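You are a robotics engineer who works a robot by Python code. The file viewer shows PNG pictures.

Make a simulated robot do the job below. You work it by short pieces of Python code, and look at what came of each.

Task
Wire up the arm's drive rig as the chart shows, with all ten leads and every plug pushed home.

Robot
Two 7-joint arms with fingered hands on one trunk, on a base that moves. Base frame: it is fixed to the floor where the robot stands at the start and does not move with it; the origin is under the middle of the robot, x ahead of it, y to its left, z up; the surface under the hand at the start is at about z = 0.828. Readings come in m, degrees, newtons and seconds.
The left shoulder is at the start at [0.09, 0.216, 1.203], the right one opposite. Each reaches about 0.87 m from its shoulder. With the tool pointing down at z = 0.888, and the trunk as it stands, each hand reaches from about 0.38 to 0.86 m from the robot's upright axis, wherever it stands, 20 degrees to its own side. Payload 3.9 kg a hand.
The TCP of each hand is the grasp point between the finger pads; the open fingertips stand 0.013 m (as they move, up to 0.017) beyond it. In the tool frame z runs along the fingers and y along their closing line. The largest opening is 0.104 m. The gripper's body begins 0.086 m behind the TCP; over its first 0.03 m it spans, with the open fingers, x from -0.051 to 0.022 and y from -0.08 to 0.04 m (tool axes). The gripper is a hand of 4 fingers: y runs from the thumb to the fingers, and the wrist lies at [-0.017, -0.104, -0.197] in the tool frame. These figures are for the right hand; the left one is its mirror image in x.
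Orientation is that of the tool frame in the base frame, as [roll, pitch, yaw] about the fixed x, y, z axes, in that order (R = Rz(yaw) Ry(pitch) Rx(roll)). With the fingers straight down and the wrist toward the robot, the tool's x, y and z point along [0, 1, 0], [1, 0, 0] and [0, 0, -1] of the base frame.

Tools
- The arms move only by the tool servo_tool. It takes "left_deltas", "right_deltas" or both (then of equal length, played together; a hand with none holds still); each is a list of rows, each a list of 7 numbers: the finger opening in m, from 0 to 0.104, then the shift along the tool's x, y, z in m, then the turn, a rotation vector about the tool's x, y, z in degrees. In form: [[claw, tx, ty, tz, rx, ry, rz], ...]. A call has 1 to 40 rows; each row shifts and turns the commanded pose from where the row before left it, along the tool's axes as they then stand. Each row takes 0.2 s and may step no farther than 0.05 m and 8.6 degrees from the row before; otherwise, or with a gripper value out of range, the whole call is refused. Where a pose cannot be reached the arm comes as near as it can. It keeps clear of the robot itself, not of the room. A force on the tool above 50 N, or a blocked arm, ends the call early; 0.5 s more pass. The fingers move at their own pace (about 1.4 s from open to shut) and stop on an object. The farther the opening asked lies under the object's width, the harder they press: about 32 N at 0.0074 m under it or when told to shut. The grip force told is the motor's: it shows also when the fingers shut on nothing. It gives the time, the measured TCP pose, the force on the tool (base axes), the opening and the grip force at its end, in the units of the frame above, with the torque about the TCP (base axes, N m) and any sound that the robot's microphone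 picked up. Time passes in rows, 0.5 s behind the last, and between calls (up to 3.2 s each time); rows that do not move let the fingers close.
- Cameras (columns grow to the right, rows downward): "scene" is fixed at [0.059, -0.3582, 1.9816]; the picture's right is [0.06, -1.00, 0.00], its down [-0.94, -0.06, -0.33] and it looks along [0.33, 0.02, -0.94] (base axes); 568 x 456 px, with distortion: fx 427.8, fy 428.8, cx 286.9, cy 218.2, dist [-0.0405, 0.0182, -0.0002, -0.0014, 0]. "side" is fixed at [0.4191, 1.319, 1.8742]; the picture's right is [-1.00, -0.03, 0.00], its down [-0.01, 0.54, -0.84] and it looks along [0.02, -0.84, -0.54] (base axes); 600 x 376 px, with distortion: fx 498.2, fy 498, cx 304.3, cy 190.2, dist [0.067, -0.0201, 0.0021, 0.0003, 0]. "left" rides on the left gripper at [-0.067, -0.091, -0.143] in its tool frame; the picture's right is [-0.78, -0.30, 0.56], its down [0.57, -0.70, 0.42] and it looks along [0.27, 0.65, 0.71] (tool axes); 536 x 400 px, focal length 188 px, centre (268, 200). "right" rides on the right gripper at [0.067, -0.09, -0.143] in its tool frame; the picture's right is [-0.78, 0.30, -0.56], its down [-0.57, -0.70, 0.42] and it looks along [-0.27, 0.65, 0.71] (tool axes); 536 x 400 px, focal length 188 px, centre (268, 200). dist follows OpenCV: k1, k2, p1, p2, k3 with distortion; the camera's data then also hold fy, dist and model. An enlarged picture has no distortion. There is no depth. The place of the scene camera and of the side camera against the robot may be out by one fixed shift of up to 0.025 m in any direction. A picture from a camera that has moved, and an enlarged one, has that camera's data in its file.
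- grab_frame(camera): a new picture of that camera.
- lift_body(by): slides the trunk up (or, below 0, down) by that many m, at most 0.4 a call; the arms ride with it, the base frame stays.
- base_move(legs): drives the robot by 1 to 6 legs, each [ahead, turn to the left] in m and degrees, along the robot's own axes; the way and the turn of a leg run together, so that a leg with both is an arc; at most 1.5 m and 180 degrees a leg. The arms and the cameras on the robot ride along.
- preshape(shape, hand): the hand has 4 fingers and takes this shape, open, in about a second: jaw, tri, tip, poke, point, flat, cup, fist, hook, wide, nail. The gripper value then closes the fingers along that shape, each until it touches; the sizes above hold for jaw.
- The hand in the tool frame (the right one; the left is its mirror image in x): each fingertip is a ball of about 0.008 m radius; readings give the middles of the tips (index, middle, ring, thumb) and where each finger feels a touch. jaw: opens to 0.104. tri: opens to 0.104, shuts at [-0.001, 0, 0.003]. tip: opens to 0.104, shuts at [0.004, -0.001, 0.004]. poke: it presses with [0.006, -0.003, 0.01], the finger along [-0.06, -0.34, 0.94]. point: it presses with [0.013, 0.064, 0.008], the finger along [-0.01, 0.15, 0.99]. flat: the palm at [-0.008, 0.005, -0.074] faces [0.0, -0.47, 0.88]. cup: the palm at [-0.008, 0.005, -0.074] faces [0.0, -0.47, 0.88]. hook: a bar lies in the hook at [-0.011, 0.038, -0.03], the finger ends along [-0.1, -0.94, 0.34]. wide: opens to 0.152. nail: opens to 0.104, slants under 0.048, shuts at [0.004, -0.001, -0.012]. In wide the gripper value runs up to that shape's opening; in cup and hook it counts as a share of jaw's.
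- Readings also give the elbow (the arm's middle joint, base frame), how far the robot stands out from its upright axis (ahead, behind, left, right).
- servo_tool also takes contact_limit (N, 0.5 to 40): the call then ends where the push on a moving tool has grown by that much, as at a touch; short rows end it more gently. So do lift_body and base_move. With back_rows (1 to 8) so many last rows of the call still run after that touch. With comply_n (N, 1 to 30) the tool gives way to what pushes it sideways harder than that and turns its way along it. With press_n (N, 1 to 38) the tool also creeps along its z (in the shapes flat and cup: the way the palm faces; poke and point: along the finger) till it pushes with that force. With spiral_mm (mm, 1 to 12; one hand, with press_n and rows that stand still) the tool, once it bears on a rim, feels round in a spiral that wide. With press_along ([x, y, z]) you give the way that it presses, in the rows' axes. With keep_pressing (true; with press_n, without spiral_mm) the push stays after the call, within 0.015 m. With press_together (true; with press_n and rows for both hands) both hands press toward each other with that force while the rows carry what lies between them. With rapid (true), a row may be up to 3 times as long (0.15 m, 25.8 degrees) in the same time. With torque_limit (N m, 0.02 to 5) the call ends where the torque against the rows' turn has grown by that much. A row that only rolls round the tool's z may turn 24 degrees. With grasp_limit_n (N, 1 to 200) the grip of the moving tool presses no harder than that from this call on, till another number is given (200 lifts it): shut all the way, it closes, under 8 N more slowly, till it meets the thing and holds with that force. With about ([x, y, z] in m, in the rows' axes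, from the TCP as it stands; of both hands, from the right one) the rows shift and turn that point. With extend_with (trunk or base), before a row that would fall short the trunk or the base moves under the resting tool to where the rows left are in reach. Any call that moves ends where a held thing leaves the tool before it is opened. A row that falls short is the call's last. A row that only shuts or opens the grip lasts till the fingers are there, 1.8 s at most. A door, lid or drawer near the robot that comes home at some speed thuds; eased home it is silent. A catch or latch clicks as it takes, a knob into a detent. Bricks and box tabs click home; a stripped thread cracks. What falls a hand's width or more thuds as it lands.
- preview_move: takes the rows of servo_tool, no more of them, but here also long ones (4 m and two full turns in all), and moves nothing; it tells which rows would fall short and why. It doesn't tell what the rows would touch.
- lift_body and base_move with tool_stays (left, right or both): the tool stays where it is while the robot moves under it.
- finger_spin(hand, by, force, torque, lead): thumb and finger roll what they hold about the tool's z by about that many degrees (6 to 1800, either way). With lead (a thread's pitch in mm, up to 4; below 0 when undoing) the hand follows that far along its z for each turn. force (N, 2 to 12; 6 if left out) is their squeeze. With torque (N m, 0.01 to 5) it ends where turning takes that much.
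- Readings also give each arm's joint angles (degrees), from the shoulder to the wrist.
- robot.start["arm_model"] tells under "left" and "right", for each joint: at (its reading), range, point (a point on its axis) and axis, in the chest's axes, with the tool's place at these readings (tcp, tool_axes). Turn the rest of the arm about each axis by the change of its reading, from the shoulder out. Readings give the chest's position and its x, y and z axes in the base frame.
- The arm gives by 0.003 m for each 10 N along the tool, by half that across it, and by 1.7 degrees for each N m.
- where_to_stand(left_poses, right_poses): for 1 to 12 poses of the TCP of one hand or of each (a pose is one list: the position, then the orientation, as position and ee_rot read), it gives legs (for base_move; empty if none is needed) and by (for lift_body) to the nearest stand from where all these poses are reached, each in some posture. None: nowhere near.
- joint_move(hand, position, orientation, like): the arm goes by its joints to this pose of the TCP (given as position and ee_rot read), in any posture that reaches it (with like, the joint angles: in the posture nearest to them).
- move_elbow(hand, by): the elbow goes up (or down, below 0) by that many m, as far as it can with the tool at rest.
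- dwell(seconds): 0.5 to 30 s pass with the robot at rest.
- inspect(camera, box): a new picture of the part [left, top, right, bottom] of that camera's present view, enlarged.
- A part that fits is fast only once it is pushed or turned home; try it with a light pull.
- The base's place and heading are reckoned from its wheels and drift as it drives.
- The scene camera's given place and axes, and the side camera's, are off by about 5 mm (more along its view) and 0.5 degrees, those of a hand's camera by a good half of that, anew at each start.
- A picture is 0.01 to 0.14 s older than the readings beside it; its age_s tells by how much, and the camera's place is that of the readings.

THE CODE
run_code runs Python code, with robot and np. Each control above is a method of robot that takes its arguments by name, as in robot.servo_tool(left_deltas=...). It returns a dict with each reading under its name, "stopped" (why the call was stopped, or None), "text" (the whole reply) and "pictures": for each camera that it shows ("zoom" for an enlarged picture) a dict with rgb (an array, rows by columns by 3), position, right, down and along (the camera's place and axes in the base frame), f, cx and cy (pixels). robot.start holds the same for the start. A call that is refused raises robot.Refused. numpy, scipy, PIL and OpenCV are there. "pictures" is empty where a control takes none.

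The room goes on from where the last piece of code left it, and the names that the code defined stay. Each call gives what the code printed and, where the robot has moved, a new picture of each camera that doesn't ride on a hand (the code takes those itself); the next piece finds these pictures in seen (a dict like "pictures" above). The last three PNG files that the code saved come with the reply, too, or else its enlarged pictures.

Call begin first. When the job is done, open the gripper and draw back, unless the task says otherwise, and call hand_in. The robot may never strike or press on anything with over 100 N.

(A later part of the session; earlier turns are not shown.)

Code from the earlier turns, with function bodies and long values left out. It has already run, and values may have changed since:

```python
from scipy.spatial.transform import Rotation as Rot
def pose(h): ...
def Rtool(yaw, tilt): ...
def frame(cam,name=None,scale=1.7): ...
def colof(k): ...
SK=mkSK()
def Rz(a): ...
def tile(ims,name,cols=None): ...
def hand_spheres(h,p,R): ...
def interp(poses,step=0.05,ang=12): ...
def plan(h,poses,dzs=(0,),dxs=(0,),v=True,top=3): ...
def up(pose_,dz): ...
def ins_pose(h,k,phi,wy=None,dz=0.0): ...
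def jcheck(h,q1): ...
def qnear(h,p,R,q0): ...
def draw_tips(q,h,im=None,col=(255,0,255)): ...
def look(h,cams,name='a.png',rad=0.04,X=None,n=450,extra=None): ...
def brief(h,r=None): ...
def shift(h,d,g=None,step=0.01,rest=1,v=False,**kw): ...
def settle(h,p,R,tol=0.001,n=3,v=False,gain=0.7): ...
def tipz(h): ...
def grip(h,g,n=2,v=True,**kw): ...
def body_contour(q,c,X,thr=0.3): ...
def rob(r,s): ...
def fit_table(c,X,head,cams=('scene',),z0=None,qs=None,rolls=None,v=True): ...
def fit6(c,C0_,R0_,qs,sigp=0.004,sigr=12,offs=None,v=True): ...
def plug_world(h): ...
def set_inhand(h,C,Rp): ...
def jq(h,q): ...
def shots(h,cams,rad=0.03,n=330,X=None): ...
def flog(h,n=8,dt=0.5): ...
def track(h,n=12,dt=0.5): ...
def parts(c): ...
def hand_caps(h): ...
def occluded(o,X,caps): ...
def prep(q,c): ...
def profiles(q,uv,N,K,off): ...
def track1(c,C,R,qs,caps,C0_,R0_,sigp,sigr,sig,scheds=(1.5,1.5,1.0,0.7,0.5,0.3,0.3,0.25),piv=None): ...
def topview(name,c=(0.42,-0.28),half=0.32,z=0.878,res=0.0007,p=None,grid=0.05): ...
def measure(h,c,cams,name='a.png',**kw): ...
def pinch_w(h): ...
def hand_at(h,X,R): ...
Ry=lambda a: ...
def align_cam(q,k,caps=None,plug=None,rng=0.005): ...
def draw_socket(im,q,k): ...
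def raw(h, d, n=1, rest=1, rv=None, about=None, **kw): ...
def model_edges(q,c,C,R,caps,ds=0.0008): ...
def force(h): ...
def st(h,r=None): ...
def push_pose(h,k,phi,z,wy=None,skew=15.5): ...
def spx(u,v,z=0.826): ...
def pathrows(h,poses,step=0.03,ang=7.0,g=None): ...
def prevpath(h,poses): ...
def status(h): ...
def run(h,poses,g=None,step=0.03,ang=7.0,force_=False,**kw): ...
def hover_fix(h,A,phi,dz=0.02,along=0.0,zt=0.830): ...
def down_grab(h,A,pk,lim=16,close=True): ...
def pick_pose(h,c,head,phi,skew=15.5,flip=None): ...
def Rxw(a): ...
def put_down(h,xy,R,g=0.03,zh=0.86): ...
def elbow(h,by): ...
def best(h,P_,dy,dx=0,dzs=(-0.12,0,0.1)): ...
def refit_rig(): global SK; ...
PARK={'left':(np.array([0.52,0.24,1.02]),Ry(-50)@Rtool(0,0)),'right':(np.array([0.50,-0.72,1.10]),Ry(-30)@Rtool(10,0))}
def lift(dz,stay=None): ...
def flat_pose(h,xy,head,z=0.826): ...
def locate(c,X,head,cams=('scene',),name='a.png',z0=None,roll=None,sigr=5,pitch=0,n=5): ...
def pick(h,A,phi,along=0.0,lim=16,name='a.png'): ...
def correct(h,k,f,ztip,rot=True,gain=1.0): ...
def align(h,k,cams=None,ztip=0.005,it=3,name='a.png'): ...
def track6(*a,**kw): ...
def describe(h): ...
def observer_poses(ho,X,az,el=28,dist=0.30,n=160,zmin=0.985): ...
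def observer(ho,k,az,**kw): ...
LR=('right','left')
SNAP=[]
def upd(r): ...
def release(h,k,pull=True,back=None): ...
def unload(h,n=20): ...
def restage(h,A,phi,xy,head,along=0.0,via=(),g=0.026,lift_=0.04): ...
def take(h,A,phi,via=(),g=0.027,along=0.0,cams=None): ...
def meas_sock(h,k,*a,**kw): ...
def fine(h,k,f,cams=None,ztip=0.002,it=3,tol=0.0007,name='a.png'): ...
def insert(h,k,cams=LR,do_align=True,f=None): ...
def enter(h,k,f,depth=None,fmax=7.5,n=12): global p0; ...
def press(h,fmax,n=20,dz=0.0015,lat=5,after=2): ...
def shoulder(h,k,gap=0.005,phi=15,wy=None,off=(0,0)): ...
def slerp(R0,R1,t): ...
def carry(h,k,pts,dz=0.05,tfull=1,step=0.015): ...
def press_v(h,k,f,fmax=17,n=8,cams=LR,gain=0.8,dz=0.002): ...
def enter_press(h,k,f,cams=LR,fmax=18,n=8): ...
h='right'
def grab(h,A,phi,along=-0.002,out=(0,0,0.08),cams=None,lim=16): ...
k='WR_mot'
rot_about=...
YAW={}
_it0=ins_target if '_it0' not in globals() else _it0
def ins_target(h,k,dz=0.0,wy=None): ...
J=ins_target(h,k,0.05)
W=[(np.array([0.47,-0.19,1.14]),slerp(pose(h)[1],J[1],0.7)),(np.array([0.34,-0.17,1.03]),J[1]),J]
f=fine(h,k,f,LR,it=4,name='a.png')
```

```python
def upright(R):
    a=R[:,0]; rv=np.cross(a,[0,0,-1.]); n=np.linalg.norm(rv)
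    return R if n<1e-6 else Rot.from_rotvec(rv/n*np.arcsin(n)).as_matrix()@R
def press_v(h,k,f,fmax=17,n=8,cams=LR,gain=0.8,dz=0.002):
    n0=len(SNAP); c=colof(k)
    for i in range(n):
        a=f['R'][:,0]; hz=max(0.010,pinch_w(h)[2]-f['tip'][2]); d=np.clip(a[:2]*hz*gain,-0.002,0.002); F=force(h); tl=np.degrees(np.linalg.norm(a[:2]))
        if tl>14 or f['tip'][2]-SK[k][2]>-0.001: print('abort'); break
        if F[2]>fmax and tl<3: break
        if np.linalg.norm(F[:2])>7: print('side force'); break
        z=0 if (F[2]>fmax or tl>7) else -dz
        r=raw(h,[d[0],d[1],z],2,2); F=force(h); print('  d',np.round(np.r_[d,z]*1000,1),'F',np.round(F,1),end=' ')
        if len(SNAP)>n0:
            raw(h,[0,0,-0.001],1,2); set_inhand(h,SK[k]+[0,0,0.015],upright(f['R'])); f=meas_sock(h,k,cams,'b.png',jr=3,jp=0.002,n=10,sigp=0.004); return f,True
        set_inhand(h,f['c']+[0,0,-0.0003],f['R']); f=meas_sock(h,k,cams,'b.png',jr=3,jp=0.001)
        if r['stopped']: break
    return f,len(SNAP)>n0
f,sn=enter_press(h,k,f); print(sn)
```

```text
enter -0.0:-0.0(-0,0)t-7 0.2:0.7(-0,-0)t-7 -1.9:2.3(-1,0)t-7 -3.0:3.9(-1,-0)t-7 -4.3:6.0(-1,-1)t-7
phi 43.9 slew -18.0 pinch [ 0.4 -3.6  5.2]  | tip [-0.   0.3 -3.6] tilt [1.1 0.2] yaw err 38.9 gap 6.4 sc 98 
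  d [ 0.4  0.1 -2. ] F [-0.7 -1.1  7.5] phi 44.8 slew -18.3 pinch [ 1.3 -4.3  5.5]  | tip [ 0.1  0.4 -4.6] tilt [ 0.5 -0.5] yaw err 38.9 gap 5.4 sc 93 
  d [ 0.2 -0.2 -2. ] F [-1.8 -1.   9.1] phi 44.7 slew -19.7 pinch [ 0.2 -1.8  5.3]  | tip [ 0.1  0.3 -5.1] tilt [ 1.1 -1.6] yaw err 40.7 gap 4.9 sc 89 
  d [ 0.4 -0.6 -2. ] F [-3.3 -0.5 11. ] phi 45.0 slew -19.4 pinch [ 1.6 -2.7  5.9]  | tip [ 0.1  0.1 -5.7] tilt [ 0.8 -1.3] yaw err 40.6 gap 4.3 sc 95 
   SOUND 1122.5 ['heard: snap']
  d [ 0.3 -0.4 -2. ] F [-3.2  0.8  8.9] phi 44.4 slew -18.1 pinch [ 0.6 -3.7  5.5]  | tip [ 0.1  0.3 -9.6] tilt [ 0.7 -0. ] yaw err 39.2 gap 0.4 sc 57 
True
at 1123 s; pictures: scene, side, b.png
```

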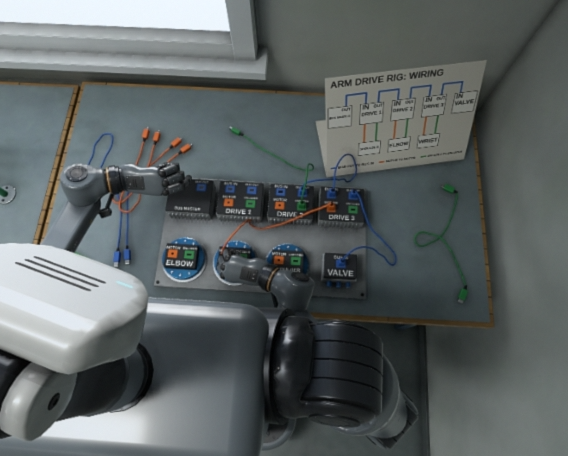

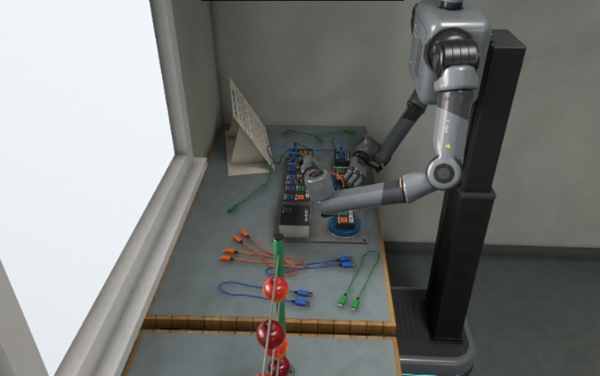

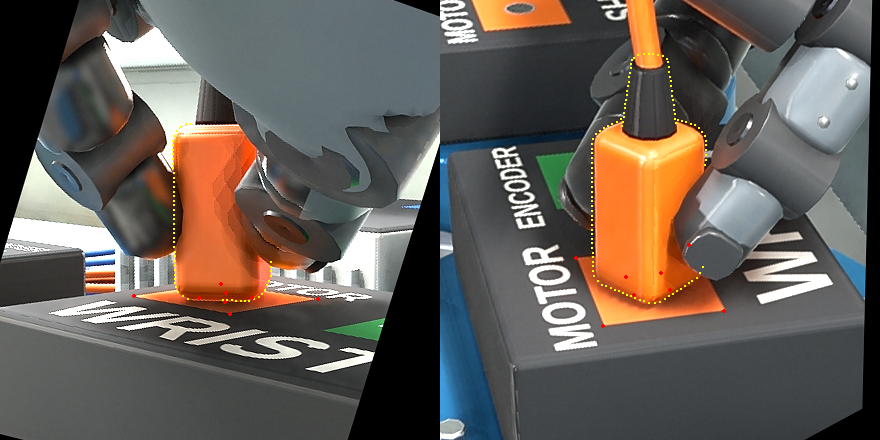

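```python
release(h,k,back=np.array([0.0,-0.03,0.07]))
tile(shots(h,['right','left'],rad=0.05,n=400,X=SK[k]+[0,0,0.02]),'c.png')
run('left',[(np.array([0.52,0.1,1.12]),slerp(pose('left')[1],PARK['left'][1],0.6)),(np.array([0.52,0.24,1.2]),PARK['left'][1])])
run('right',[(np.array([0.36,-0.33,1.10]),pose('right')[1]),(np.array([0.52,-0.45,1.15]),Rtool(5,-20))])
A=locate('g',(0.735,-0.167),66,cams=('scene','side'),name='a.png')
for kk,hh in (('EL_enc','right'),('EL_enc','left'),('WR_enc','right'),('SH_enc','right')):
    I=ins_pose(hh,kk,50); print(kk,hh)
    for dx in (0,-0.1,-0.2): plan(hh,[up(I,0.08),I],dzs=(-0.15,0),dxs=(dx,),top=2)
```

```text
pull -0.5:-1.1 -0.3:-3.7
done: ['D2_out', 'D3_in', 'D3_out', 'V_in', 'D2_enc', 'D3_mot', 'WR_mot']
preview: every row is in reach
l p=[0.5206, 0.2371, 1.2001] F=[-0.17, 0.39, 0.0] w=0.0279 gf=0.0 q=[-26, 34, 12, 107, -49, 7, 86]    err mm [ 0.6 -2.9  0.1] deg 0.5
   margin 37 clear 0.185 palm-pole elbow [-0.0351, 0.1895, 1.2331]
preview: every row is in reach
r p=[0.5184, -0.4494, 1.1519] F=[0.07, -0.44, -0.64] w=0.0289 gf=0.1 q=[38, 93, -67, 125, 49, -23, 67]    err mm [-1.6  0.6  1.9] deg 0.2
   margin 19 clear 0.183 upper-rwall elbow [0.1416, -0.7017, 1.4713]
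  roll 0 score 84;  roll 90 score 133; -> g [ 0.7258 -0.1734  0.8268] head 62.9 pitch 0.2 bank 4.8 roll 90 ['scene', 'side'] off [-0.1 -0.2  0.2  0.1]
EL_enc right
  dz 0 dx 0 margin 44 q0 [  7  27 -83  95 -69 -39  42] q1 [  9  21 -84  76 -85 -37  64] clear 0.061 palm-motors body 0.043
  dz 0 dx 0 margin 34 q0 [-26  11 -53  94 -92  -8  29] q1 [  -6   17  -65   76 -106  -22   66] clear 0.061 palm-motors body 0.013
  dz 0 dx -0.1 margin 42 q0 [ 29  27 -90  88 -56 -40  53] q1 [ 26  19 -90  68 -74 -35  73] clear 0.061 palm-motors body 0.076
  dz 0 dx -0.1 margin 33 q0 [ -4  13 -58  87 -62 -16  18] q1 [   7   14  -62   67 -103  -17   72] clear 0.061 palm-motors body 0.044
  dz 0 dx -0.2 margin 37 q0 [ 44  24 -95  75 -52 -33  69] q1 [ 40  14 -94  51 -76 -29  92] clear 0.061 palm-motors body 0.090
  dz -0.15 dx -0.2 margin 39 q0 [ 53  36 -90 105 -23 -43  42] q1 [ 44  30 -88  90 -38 -36  49] clear 0.061 palm-motors body 0.133
EL_enc left
  dz 0 dx 0 margin 35 q0 [  26   66 -102  109  -87  -45   84] q1 [  22   55 -100   90  -95  -46   94] clear 0.061 palm-motors body 0.107
  dz 0 dx 0 margin 35 q0 [  -1   65  -69  109 -102  -28   86] q1 [   5   55  -77   91 -111  -33   98] clear 0.061 palm-motors body 0.109
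  dz 0 dx -0.1 margin 43 q0 [ 13  61 -71 101 -98 -22  94] q1 [  19   52  -80   83 -109  -29  107] clear 0.061 palm-motors body 0.135
  dz 0 dx -0.1 margin 35 q0 [-24  27 -26  99 -74  16  28] q1 [-23  12 -21  81 -65  25   5] clear 0.061 palm-motors body 0.066
  dz 0 dx -0.2 margin 51 q0 [ 39  57 -88  87 -95 -24 109] q1 [  39   45  -94   68 -105  -31  121] clear 0.061 palm-motors body 0.189
  dz 0 dx -0.2 margin 46 q0 [ -2  37 -44  98   5  -4 -31] q1 [  1  29 -46  79   6   7 -36] clear 0.061 palm-motors body 0.134
WR_enc right
  dz 0 dx 0 margin 37 q0 [  0  51 -74 107 -87 -29  64] q1 [   5   44  -79   89 -101  -33   83] clear 0.061 palm-motors body 0.069
  dz 0 dx 0 margin 28 q0 [-38  23 -45 112 -24  -2 -37] q1 [-34  16 -41  94 -22  10 -42] clear 0.061 palm-motors body 0.050
  dz 0 dx -0.1 margin 36 q0 [-16  27 -46 102 -38  -5  -6] q1 [-19  13 -37  82 -41  10 -15] clear 0.061 palm-motors body 0.065
  dz 0 dx -0.1 margin 38 q0 [-19  23 -44 106 -11  -9 -37] q1 [-17  16 -43  88 -10   3 -41] clear 0.061 palm-motors body 0.068
  dz 0 dx -0.2 margin 58 q0 [ 12  36 -52  84 -98  -3  80] q1 [  30   35  -79   66 -106  -21  110] clear 0.061 palm-motors body 0.126
  dz 0 dx -0.2 margin 37 q0 [  1  26 -47  92 -17  -8 -15] q1 [  0  14 -42  72 -20   6 -22] clear 0.061 palm-motors body 0.075
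SH_enc right
  dz 0 dx 0 margin 36 q0 [  17   75  -90  108 -103  -40   99] q1 [  16   63  -92   90 -109  -43  106] clear 0.061 palm-motors body 0.145
  dz 0 dx 0 margin 25 q0 [-41  41 -31 113 -24  13 -22] q1 [-35  32 -32  95 -21  21 -28] clear 0.061 palm-motors body 0.132
  dz 0 dx -0.1 margin 44 q0 [  30   71  -90  100 -101  -32  108] q1 [  28   58  -93   82 -108  -37  116] clear 0.061 palm-motors body 0.171
  dz 0 dx -0.1 margin 40 q0 [-26  33 -24  99 -59  19  18] q1 [-22  21 -21  81 -55  28   2] clear 0.061 palm-motors body 0.102
  dz 0 dx -0.2 margin 47 q0 [ -5  38 -33  87 -47  14  19] q1 [ -4  24 -27  69 -44  24   3] clear 0.061 palm-motors body 0.119
  dz 0 dx -0.2 margin 41 q0 [  45   63  -96   86 -103  -28  123] q1 [  42   50  -99   67 -109  -35  131] clear 0.061 palm-motors body 0.212
at 1145 s; pictures: scene, side, c.png, a.png
```

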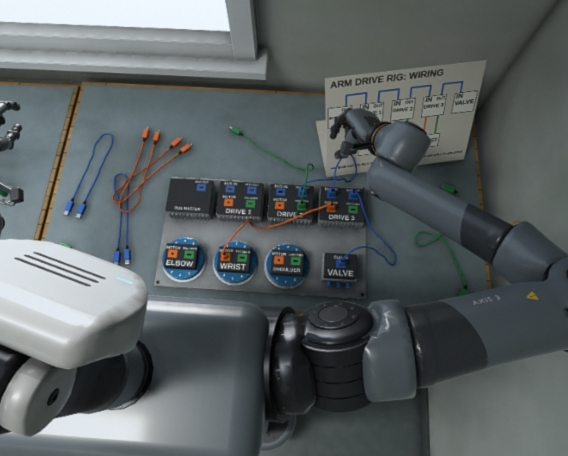

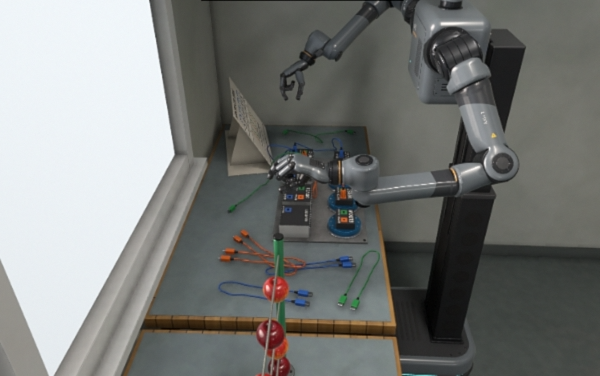

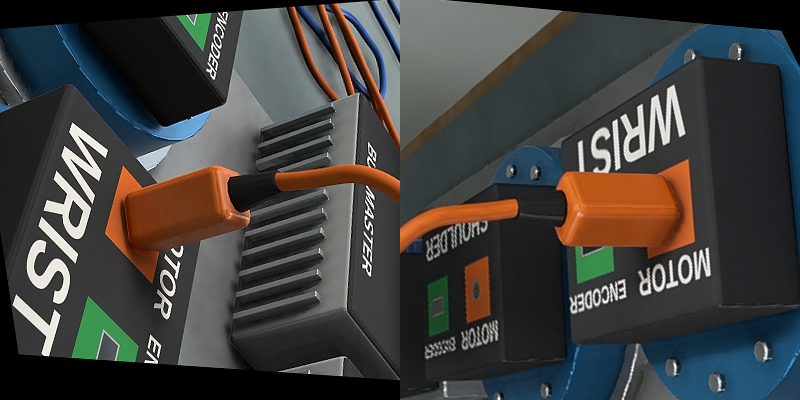

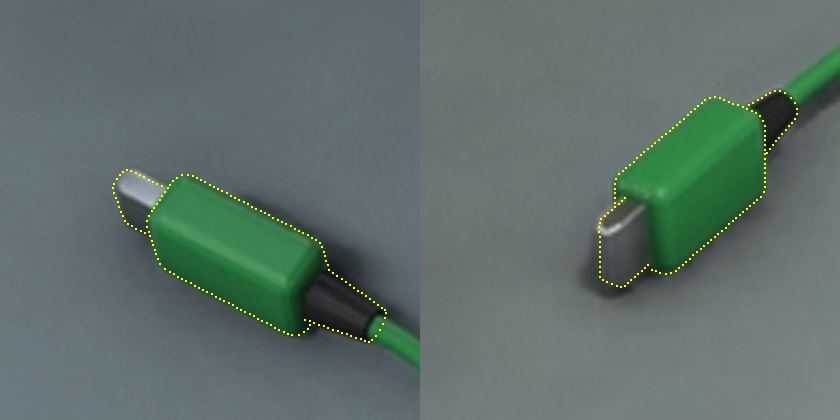

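```python
h='right'; k='EL_enc'
elbow(h,-0.25)
pk=pick_pose(h,[*A['c'][:2],0.830],A['head'],47)
I=rot_about(ins_pose(h,k,48),SK[k],90); print(I[0],I[1],hand_spheres(h,*I))
for dz in (-0.3,-0.25,-0.2,-0.15):
    print('pick',dz); plan(h,[up(pk,0.08),pk],dzs=(dz,),top=2)
for dz in (-0.25,-0.15,0):
    print('ins',dz); plan(h,[up(I,0.1),I],dzs=(dz,),top=3)
```

```text
elbow [0.0918, -0.5943, 1.2199] [0, 37, -3, 122, 45, -72, 24] None
[ 0.3244 -0.0912  0.8984] [[-0.2745 -0.9615 -0.0117]
 [-0.6457  0.1753  0.7432]
 [-0.7125  0.2115 -0.669 ]] [(array([ 0.3933, -0.1994,  0.9938]), 0.04, 'wrist'), (array([ 0.3942, -0.2565,  0.9273]), 0.022, 'cam'), (array([ 0.3482, -0.1687,  0.9763]), 0.035, 'palm'), (array([ 0.3095, -0.1468,  0.9714]), 0.03, 'palm')]
pick -0.3
  dz -0.3 dx 0 margin 43 q0 [ 54  25 -55  82  20 -65 121] q1 [ 48  20 -56  74  13 -56 123] clear 0.036 palm-table body 0.143
  dz -0.3 dx 0 margin 37 q0 [  90   37  -94   69 -120   43  -52] q1 [  84   30  -97   62 -127   37  -46] clear 0.036 palm-table body 0.197
pick -0.25
  dz -0.25 dx 0 margin 40 q0 [ 50  23 -56  78  16 -59 123] q1 [ 46  17 -57  66   9 -49 124] clear 0.036 palm-table body 0.126
  dz -0.25 dx 0 margin 35 q0 [  89   32  -99   65 -122   38  -46] q1 [  81   25 -101   55 -129   33  -42] clear 0.036 palm-table body 0.188
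pick -0.2
  dz -0.2 dx 0 margin 33 q0 [  84   28 -100   60 -127   35  -44] q1 [  76   18 -102   45 -131   28  -42] clear 0.036 palm-table body 0.174
  dz -0.2 dx 0 margin 31 q0 [ 42  13 -47  69   6 -54 116] q1 [ 41   8 -49  53   0 -42 120] clear 0.036 palm-table body 0.091
pick -0.15
  dz -0.15 dx 0 margin 28 q0 [  74   24  -91   52 -135   34  -47] q1 [  68   11  -95   30 -133   23  -51] clear 0.036 palm-table body 0.149
  dz -0.15 dx 0 margin 22 q0 [ 38   5 -39  59  -3 -47 111] q1 [ 41  -1 -42  36 -10 -31 120] clear 0.036 palm-table body 0.074
ins -0.25
  dz -0.25 dx 0 margin 41 q0 [ 42  35 -52 103 -63  74  55] q1 [ 36  33 -59  94 -66  72  42] clear 0.033 cam-motors body 0.143
  dz -0.25 dx 0 margin 35 q0 [ 72  50 -87 109 -29  52  33] q1 [ 62  44 -91  99 -33  52  24] clear 0.033 cam-motors body 0.143
  dz -0.25 dx 0 margin 21 q0 [  37   32  -40  123  110  -77 -103] q1 [  31   31  -47  115  105  -76 -115] clear 0.033 cam-motors body 0.137
ins -0.15
  dz -0.15 dx 0 margin 49 q0 [ 43  37 -68  95 -57  65  38] q1 [ 38  31 -72  81 -58  65  25] clear 0.033 cam-motors body 0.143
  dz -0.15 dx 0 margin 29 q0 [  28   29  -45  115  102  -78 -115] q1 [  25   26  -51  102   99  -76 -129] clear 0.033 cam-motors body 0.114
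  dz -0.15 dx 0 margin 6 q0 [ 119   14 -139   95 -127  -62  161] q1 [ 103    7 -141   81 -130  -60  157] clear 0.033 cam-motors body 0.143
ins 0
  dz 0 dx 0 margin 38 q0 [ 40  29 -81  73 -51  62  16] q1 [ 36  15 -83  46 -48  67   0] clear 0.033 cam-motors body 0.087
  dz 0 dx 0 margin 19 q0 [  24   22  -53   93   98  -76 -136] q1 [  25   13  -55   68   98  -75 -153] clear 0.033 cam-motors body 0.065
  dz 0 dx 0 margin 4 q0 [  93    5 -141   73 -136  -59  159] q1 [  73   -3 -143   47 -144  -63  162] clear 0.033 cam-motors body 0.132
at 1147 s; pictures: scene, side
```

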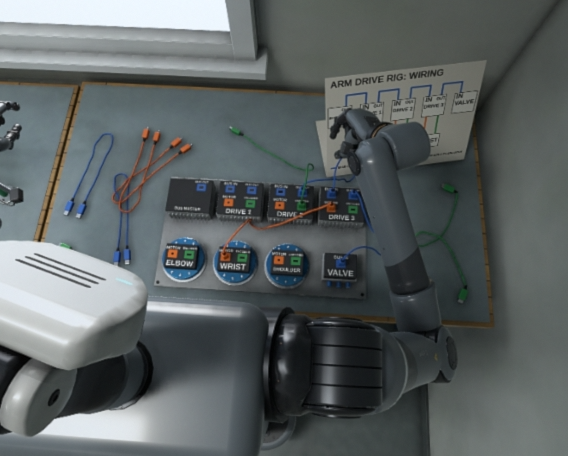

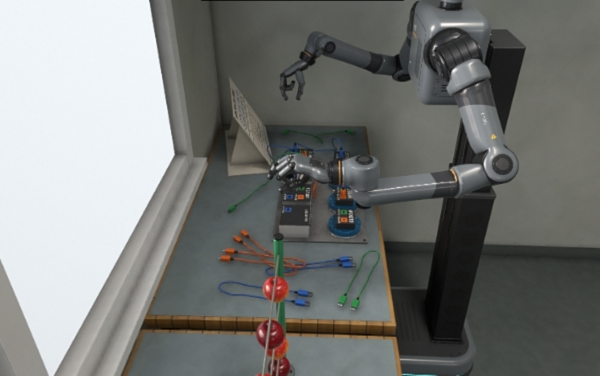

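```python
lift(-0.2,'right')
via=[(np.array([0.60,-0.33,1.12]),slerp(pose(h)[1],pk[1],0.6)),(np.array([0.69,-0.20,1.0]),pk[1])]
HV=(pk[0]+[-0.01,0,0.07],pk[1])
ok=prevpath(h,via+[HV,pk]) and run(h,via+[HV],g=0.024,step=0.025)
if ok: ok=grab(h,A,47,along=-0.003,out=(-0.02,0,0.08)); print(ok)
```

```text
chest z 1.2517 L [0.5221, 0.237, 1.0006] R [0.5181, -0.4495, 1.1519] None
preview: every row is in reach
preview: every row is in reach
r p=[0.7105, -0.18, 0.8985] F=[0.11, -0.14, 0.12] w=0.023 gf=0.0 q=[39, 12, -45, 70, 3, -54, 115]    err mm [-2.2 -2.1 -1.5] deg 0.5
   margin 36 clear 0.080 palm-sill elbow [0.2752, -0.4401, 1.0435]
hand camera sees plug shifted by [2.1 2.1 0. ] score 52
settled err mm [ 0.3 -0.4 -0.3]
r p=[0.7226, -0.1792, 0.8301] F=[0.3, -0.1, 1.6] w=0.023 gf=0.1 q=[41, 8, -51, 53, 0, -41, 121] STOP stopped in row 12 (right hand): the force on the tool changed by as much as was asked; the  [' [[0.0033, 0.0203, 0.013], -, -, -]'] err mm [-0.3 -0.1  6.1] deg 0.3
tips [0.8286 0.8307] xy err [-0.3 -0.1  0.1]
r p=[0.7222, -0.1783, 0.8298] F=[0.37, -1.08, 1.85] w=0.0276 gf=0.1 q=[41, 8, -51, 53, 0, -41, 121]   [' [[0.004, 0.0214, 0.012], -, -, -]']
r p=[0.7219, -0.1766, 0.8346] F=[-0.55, 0.34, 3.0] w=0.002 gf=15.6 q=[41, 8, -51, 53, 0, -42, 121]   [' [[0.0059, 0.0047, 0.0047], -, -, [-0.0018, -0.0082, 0.0053]]']
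[[0.0074, 0.0099, 0.0053], [-0.0111, -0.0044, -0.0491], [-0.0295, -0.0078, -0.0576], [-0.0022, -0.0106, 0.003]]
r p=[0.7004, -0.1779, 0.9097] F=[0.4, -0.2, -0.3] w=0.002 gf=6.9 q=[39, 14, -47, 75, 3, -57, 116]   [' [[0.0051, 0.0054, 0.005], -, -, [-0.0003, -0.006, 0.0035]]'] err mm [-2.1  0.7 -0.9] deg 0.0
phi 46.8 slew -7.1 pinch [-2.7  3.3 -0.4] | axis [ 0.346  0.938 -0.009] width [-0.147  0.064  0.987] tip [ 0.7136 -0.1487  0.9063]
True
at 1173 s; pictures: scene, side, a.png
```

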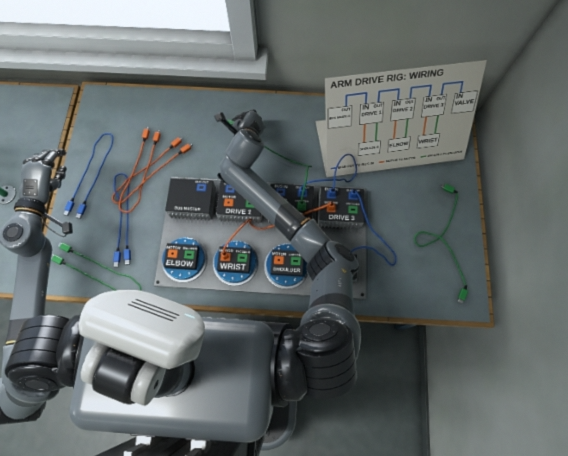

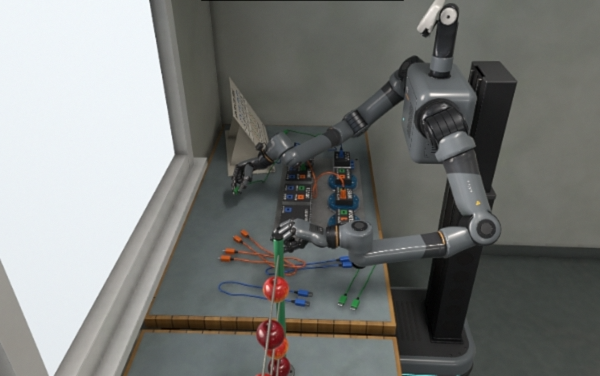

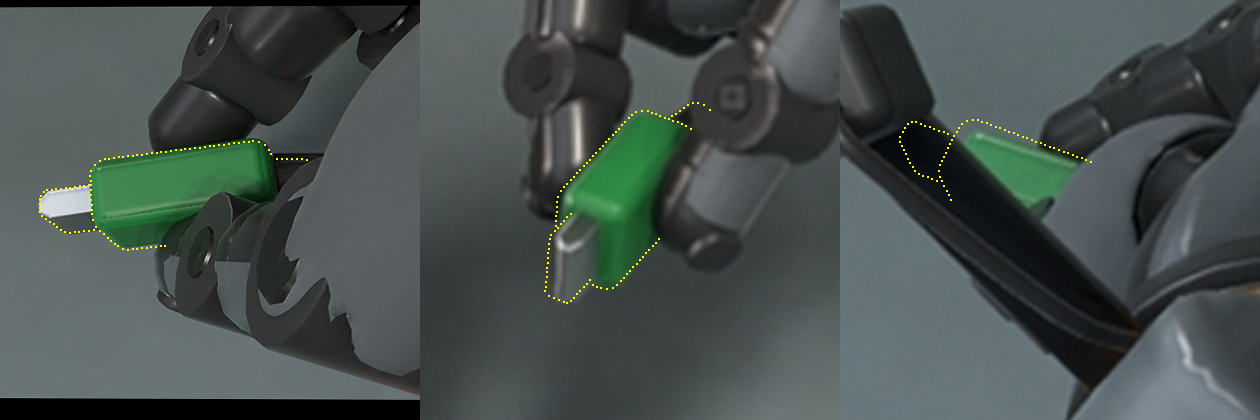

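```python
grip(h,0.0,n=1,grasp_limit_n=18)
WY={}
def ins_target(h,k,dz=0.0,wy=None):
    P_=_it0(h,k,dz,wy if wy is not None else WY.get(k))
    return rot_about(P_,SK[k],YAW[k]) if k in YAW else P_
for w in (90,-90):
    P_=_it0(h,k,0,w); print(w,np.round(P_[1][:,1],2),np.round(P_[1][:,2],2))
    if P_[1][1,2]>0: WY[k]=w
I=ins_target(h,k,0.05); print(hand_spheres(h,*ins_target(h,k)))
Rs=Rz(np.radians(-90))@I[1]; p,R=pose(h)
W=[(np.array([0.66,-0.17,1.03]),slerp(R,Rs,0.5)),(np.array([0.56,-0.13,1.15]),Rs),(np.array([0.42,-0.09,1.14]),Rz(np.radians(-35))@I[1]),(np.array([0.30,-0.05,1.02]),I[1]),(np.array([0.28,-0.04,0.96]),I[1])]
plan(h,[pose(h)]+W+[I,up(I,-0.05)],top=2)
if prevpath(h,W+[I,up(I,-0.05)]): run(h,W,step=0.015,ang=5)
topview('b.png',c=(0.45,-0.22),half=0.27,res=0.0006,z=0.88)
```

```text
r p=[0.7003, -0.178, 0.9095] F=[0.31, -0.3, -0.17] w=0.0015 gf=8.9 q=[39, 14, -47, 75, 3, -57, 116]   [' [[0.0048, 0.0046, 0.0045], -, -, [-0.0007, -0.0058, 0.0027]]']
90 [ 0.89 -0.33  0.33] [-0.02 -0.74 -0.68]
-90 [-0.89  0.33  0.33] [ 0.02  0.74 -0.68]
[(array([ 0.3877, -0.2124,  0.9892]), 0.04, 'wrist'), (array([ 0.3712, -0.2689,  0.9242]), 0.022, 'cam'), (array([ 0.3462, -0.1749,  0.9769]), 0.035, 'palm'), (array([ 0.3112, -0.1472,  0.9763]), 0.03, 'palm')]
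  dz 0 dx 0 margin 9 q0 [ 38  13 -45  75   2 -58 114] q1 [  79   41 -119  103   10   40   -5] clear 0.024 cam-motors body 0.098
  dz 0 dx 0 margin -1 q0 [  77   32  -89   68 -137   42  -45] q1 [  90   34 -114   98 -161  -43 -169] clear 0.083 cam-motors body 0.100
preview: every row is in reach
preview: every row is in reach
r p=[0.2801, -0.0401, 0.9621] F=[0.14, 0.09, -0.4] w=0.0004 gf=8.4 q=[86, 37, -116, 115, 18, 28, -4]   [' [[0.0048, 0.004, 0.0044], -, -, [-0.0009, -0.0061, 0.0026]]'] err mm [ 0.1 -0.1  2.1] deg 0.3
   margin 29 clear 0.086 cam-motors elbow [0.3613, -0.5012, 1.2636]
at 1191 s; pictures: scene, side, b.png
```

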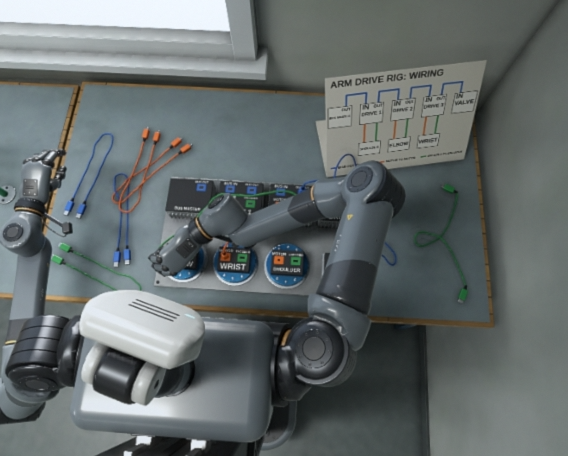

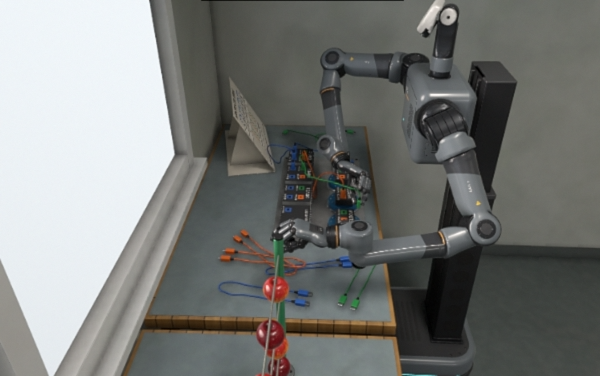

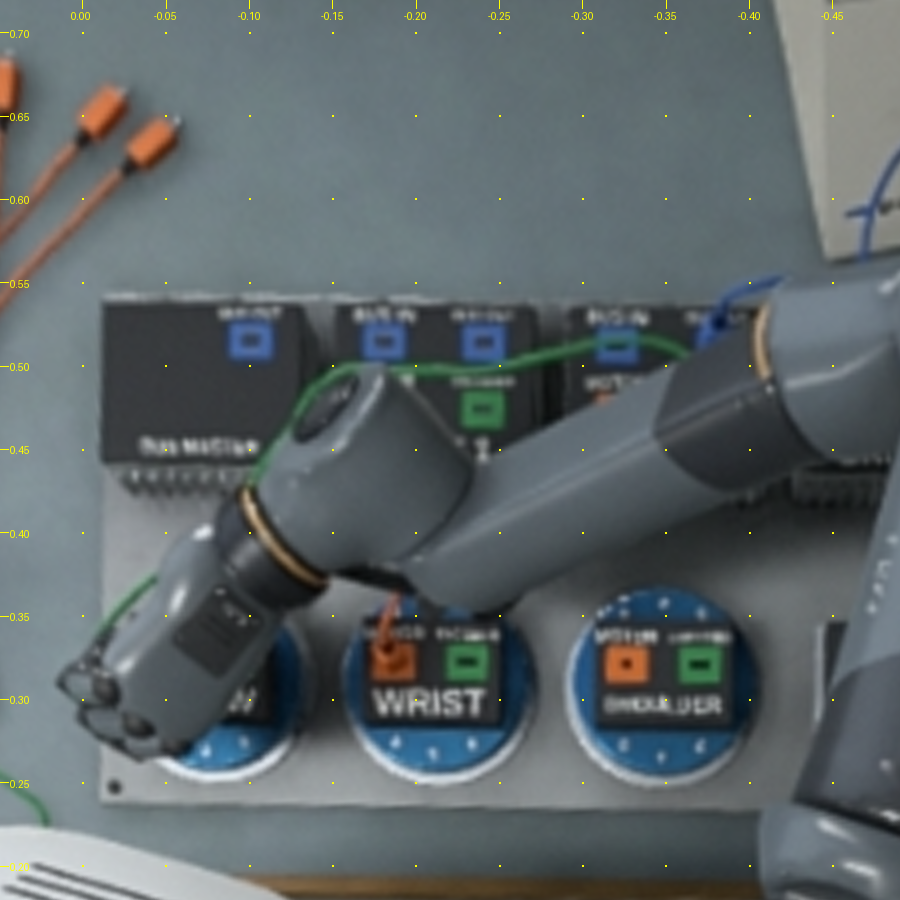

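```python
run(h,[(np.array([0.215,-0.055,0.97]),I[1])],step=0.012,contact_limit=3)
tile(shots(h,['side','scene'],rad=0.2,n=600,X=np.array([0.40,-0.22,0.9])),'a.png')
frame('right','b.png')
```

```text
preview: every row is in reach
r p=[0.2155, -0.0564, 0.9696] F=[-0.1, 0.08, -0.22] w=0.0004 gf=7.9 q=[81, 42, -115, 127, 15, 18, -7]   [' [[0.0051, 0.0049, 0.0046], -, -, [-0.0013, -0.006, 0.0026]]'] err mm [ 0.5 -1.4 -0.4] deg 0.3
   margin 16 clear 0.093 cam-motors elbow [0.3474, -0.5285, 1.247]
at 1196 s; pictures: scene, side, a.png, b.png
```

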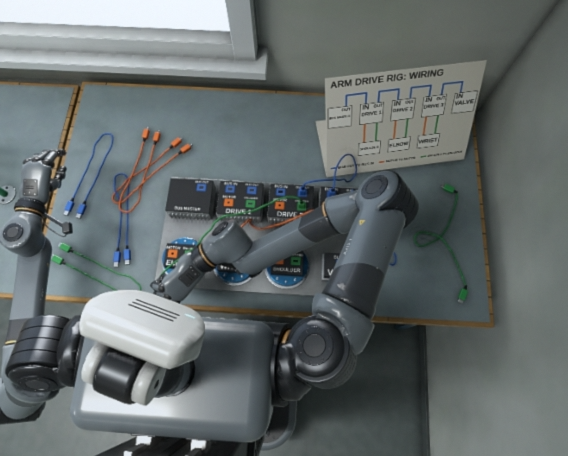

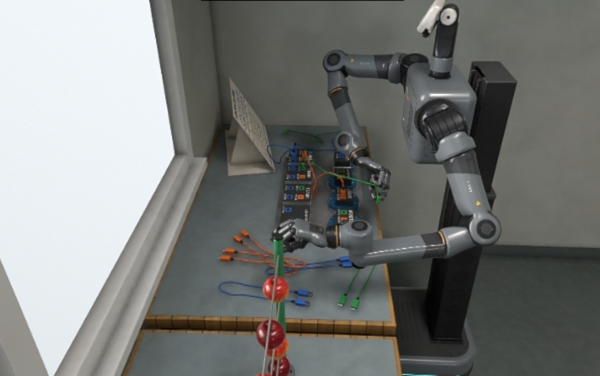

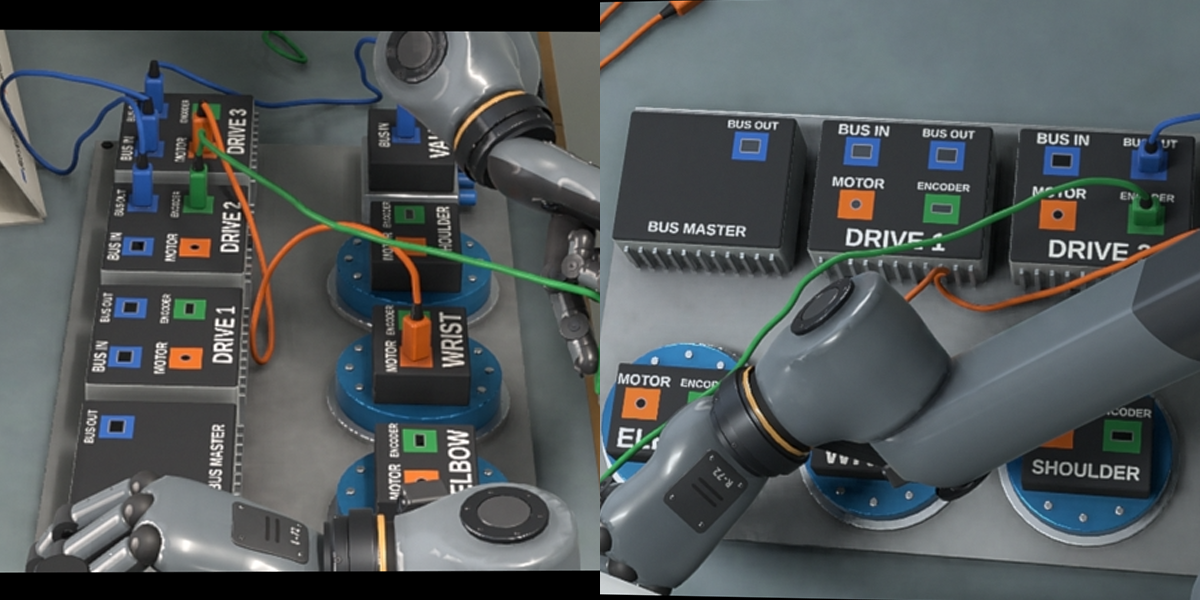

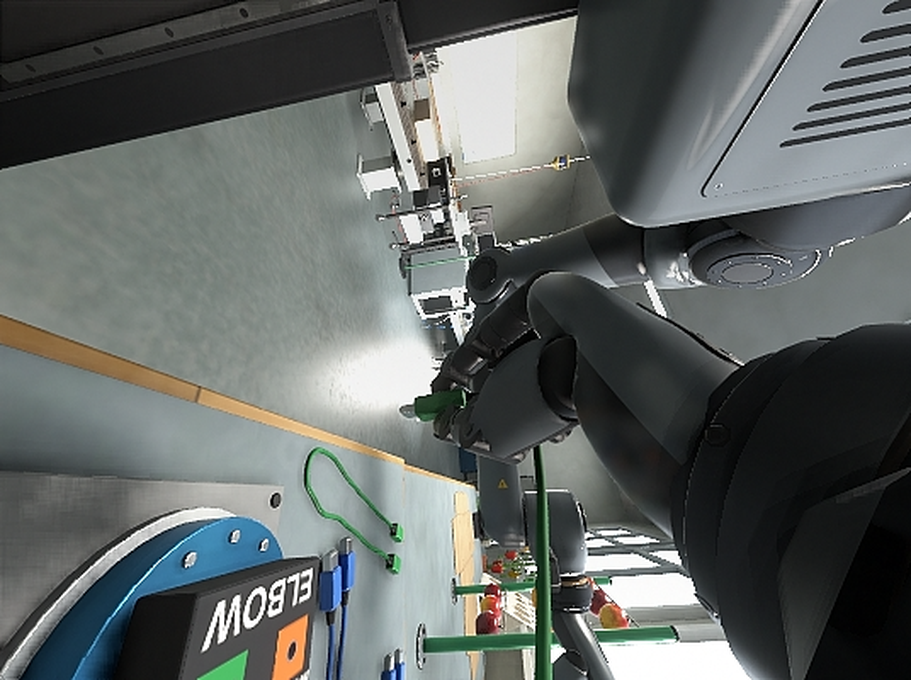

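```python
run(h,[(np.array([0.27,-0.085,0.945]),I[1]),ins_target(h,k,0.04)],step=0.012,contact_limit=3)
lift(0.08,'both')
print(observer('left',k,35))
f=measure(h,'g',LR,'a.png',n=10,jr=6,sigr=10)
tile(shots(h,['side','scene'],rad=0.2,n=600,X=np.array([0.40,-0.22,0.9])),'b.png')
```

```text
preview: every row is in reach
r p=[0.3242, -0.0938, 0.9415] F=[0.05, -0.17, 0.12] w=0.0004 gf=8.5 q=[86, 42, -121, 109, 15, 39, -5]   [' [[0.0046, 0.0049, 0.0041], -, -, [-0.0006, -0.0063, 0.0028]]'] err mm [-1.2  0.8  0.5] deg 0.3
   margin 26 clear 0.064 cam-motors elbow [0.3543, -0.5247, 1.2692]
chest z 1.3296 L [0.5199, 0.2364, 0.9993] R [0.3241, -0.0939, 0.9416] None
preview: every row is in reach
l p=[0.5143, -0.1181, 1.0245] F=[-0.08, -0.09, -0.36] w=0.0279 gf=0.1 q=[30, 31, -24, 62, -68, 98, 25]    err mm [ 1.6 -1.2  0.8] deg 0.5
   margin 16 clear 0.143 cam-drives elbow [0.2457, 0.1473, 1.1316]
True
phi 46.4 slew -10.0 pinch [-3.3  1.7  1.3] | axis [ 0.045 -0.001 -0.999] width [-0.024 -1.     0.   ] tip [ 0.3258 -0.0924  0.909 ]
at 1210 s; pictures: scene, side, a.png, b.png
```

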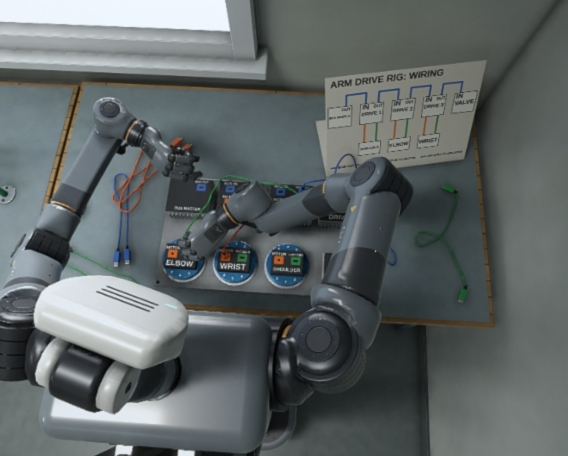

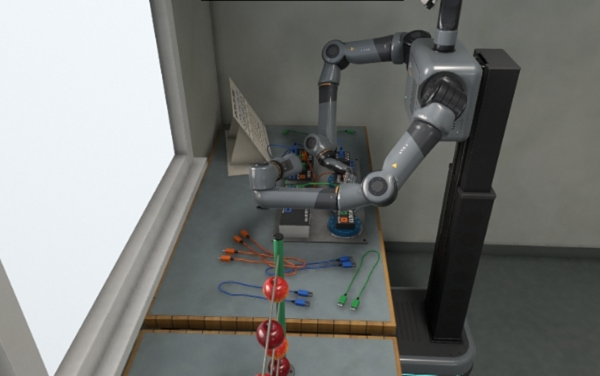

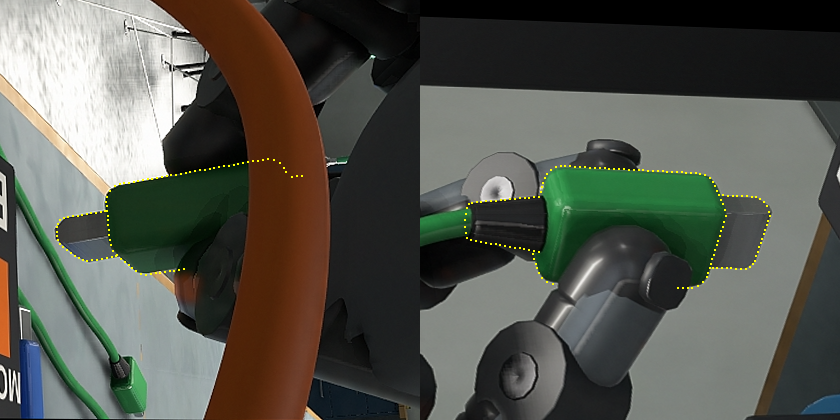

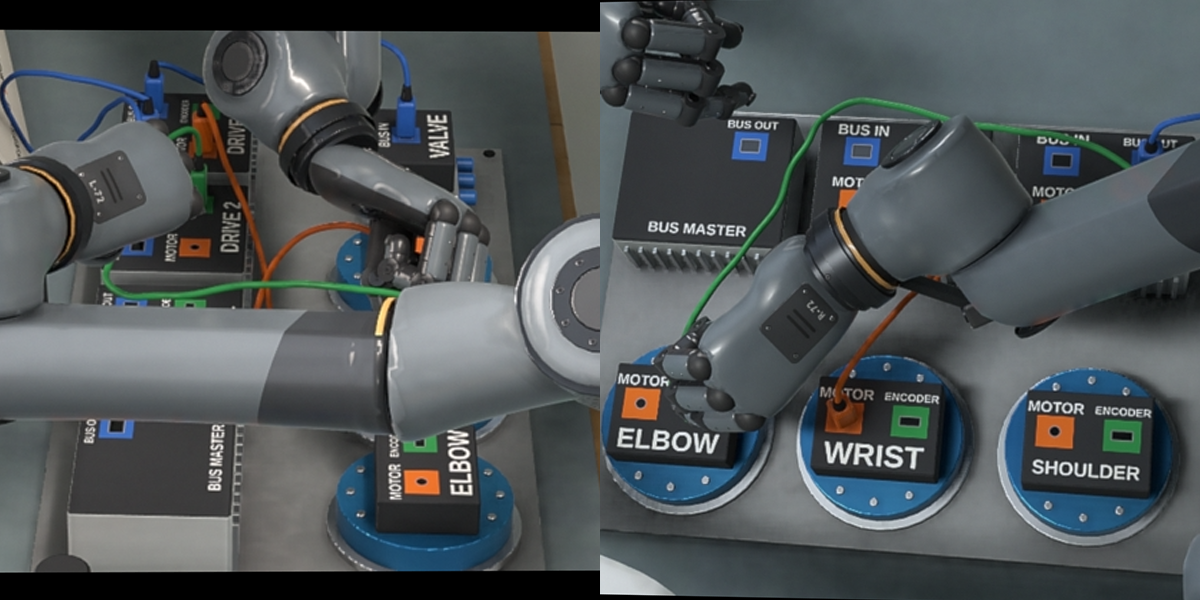

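```python
f=align(h,k,LR,it=3,name=None)
f=fine(h,k,f,LR,it=4,name='a.png'); status(h)
```

```text
phi 46.3 slew -8.5 pinch [-4.1  2.4  2.2]  | tip [-0.9  1.6 10.8] tilt [-1.2  0.7] yaw err -1.7 gap 19.8 sc 146 
phi 45.4 slew -9.2 pinch [-2.6  3.5 -0.3]  | tip [0.5 0.3 4.8] tilt [0.6 0.6] yaw err 1.5 gap 13.8 sc 152 
phi 45.8 slew -8.8 pinch [-3.5  3.9  0.8]  | tip [-0.9  0.3  1.8] tilt [0.2 0.3] yaw err 0.7 gap 10.8 sc 145 
phi 45.5 slew -9.2 pinch [-4.3  3.4 -0.2]  | tip [0.5 0.5 1.7] tilt [0.6 0.5] yaw err 1.7 gap 10.7 sc 152 
phi 45.4 slew -8.7 pinch [-4.1  3.4  1.4]  | tip [-0.2  0.2  3.1] tilt [0.2 0.7] yaw err 1.2 gap 12.0 sc 146 
   margin 22 clear 0.038 cam-motors elbow [0.3533, -0.4892, 1.2751]
at 1217 s; pictures: scene, side, a.png
```

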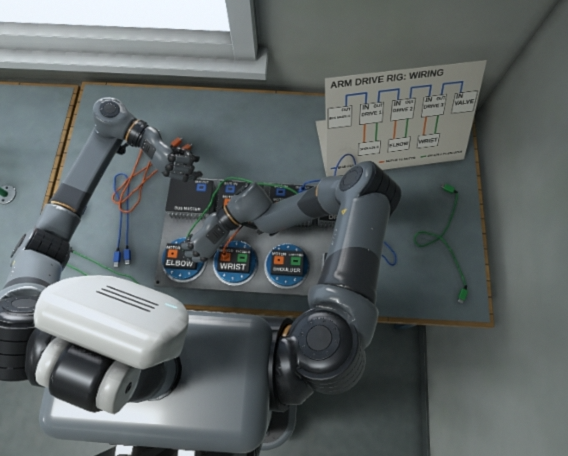

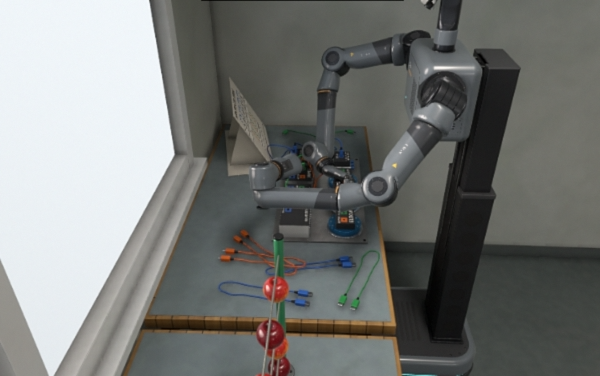

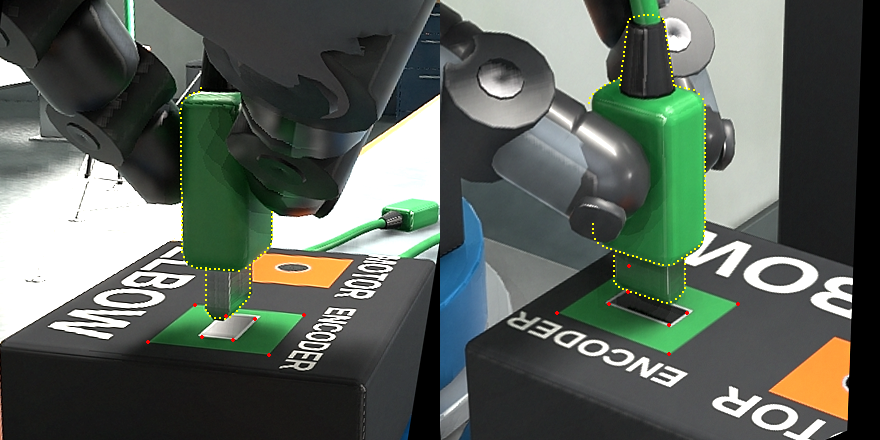

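```python
f,sn=enter_press(h,k,f); print(sn)
```

```text
enter 2.4:-0.3(-0,0)t-2 0.2:0.2(-0,-0)t-2 0.4:1.6(0,0)t-2 -2.1:2.4(-0,1)t-4 -2.8:2.2(-1,1)t-4 -5.0:4.2(-1,2)t-4 -3.9:6.1(-1,3)t-6
phi 45.3 slew -12.6 pinch [-2.   4.6  1.7]  | tip [ 0.  -0.2 -2.4] tilt [3.8 0.4] yaw err 6.0 gap 6.6 sc 120 
  d [ 1.4  0.2 -2. ] F [-3.8 -2.   9.3] phi 44.2 slew -12.8 pinch [-1.6  4.1 -0.4]  | tip [ 0.3  0.1 -3.3] tilt [4.2 1.6] yaw err 6.3 gap 5.6 sc 123 
  d [ 1.5  0.6 -2. ] F [-4.8 -1.8 11.7] phi 45.8 slew -11.9 pinch [-1.3  4.5  1.3]  | tip [ 0.1  0.1 -4.4] tilt [2.8 0.1] yaw err 6.1 gap 4.6 sc 110 
  d [ 1.  0. -2.] F [-5.1 -2.1 13.3] phi 46.5 slew -11.9 pinch [0.1 4.9 1.2]  | tip [ 0.  -0.  -4.9] tilt [ 2.7 -0.4] yaw err 5.9 gap 4.1 sc 111 
   SOUND 1227.0 ['heard: snap']
  d [ 0.9 -0.1 -2. ] F [-5.6 -1.1 10.8] phi 46.0 slew -11.5 pinch [-0.8  4.9  0.9]  | tip [ 0.4  0.1 -8.7] tilt [ 2.3 -0.1] yaw err 6.8 gap 0.3 sc 94 
True
at 1228 s; pictures: scene, side, b.png
```

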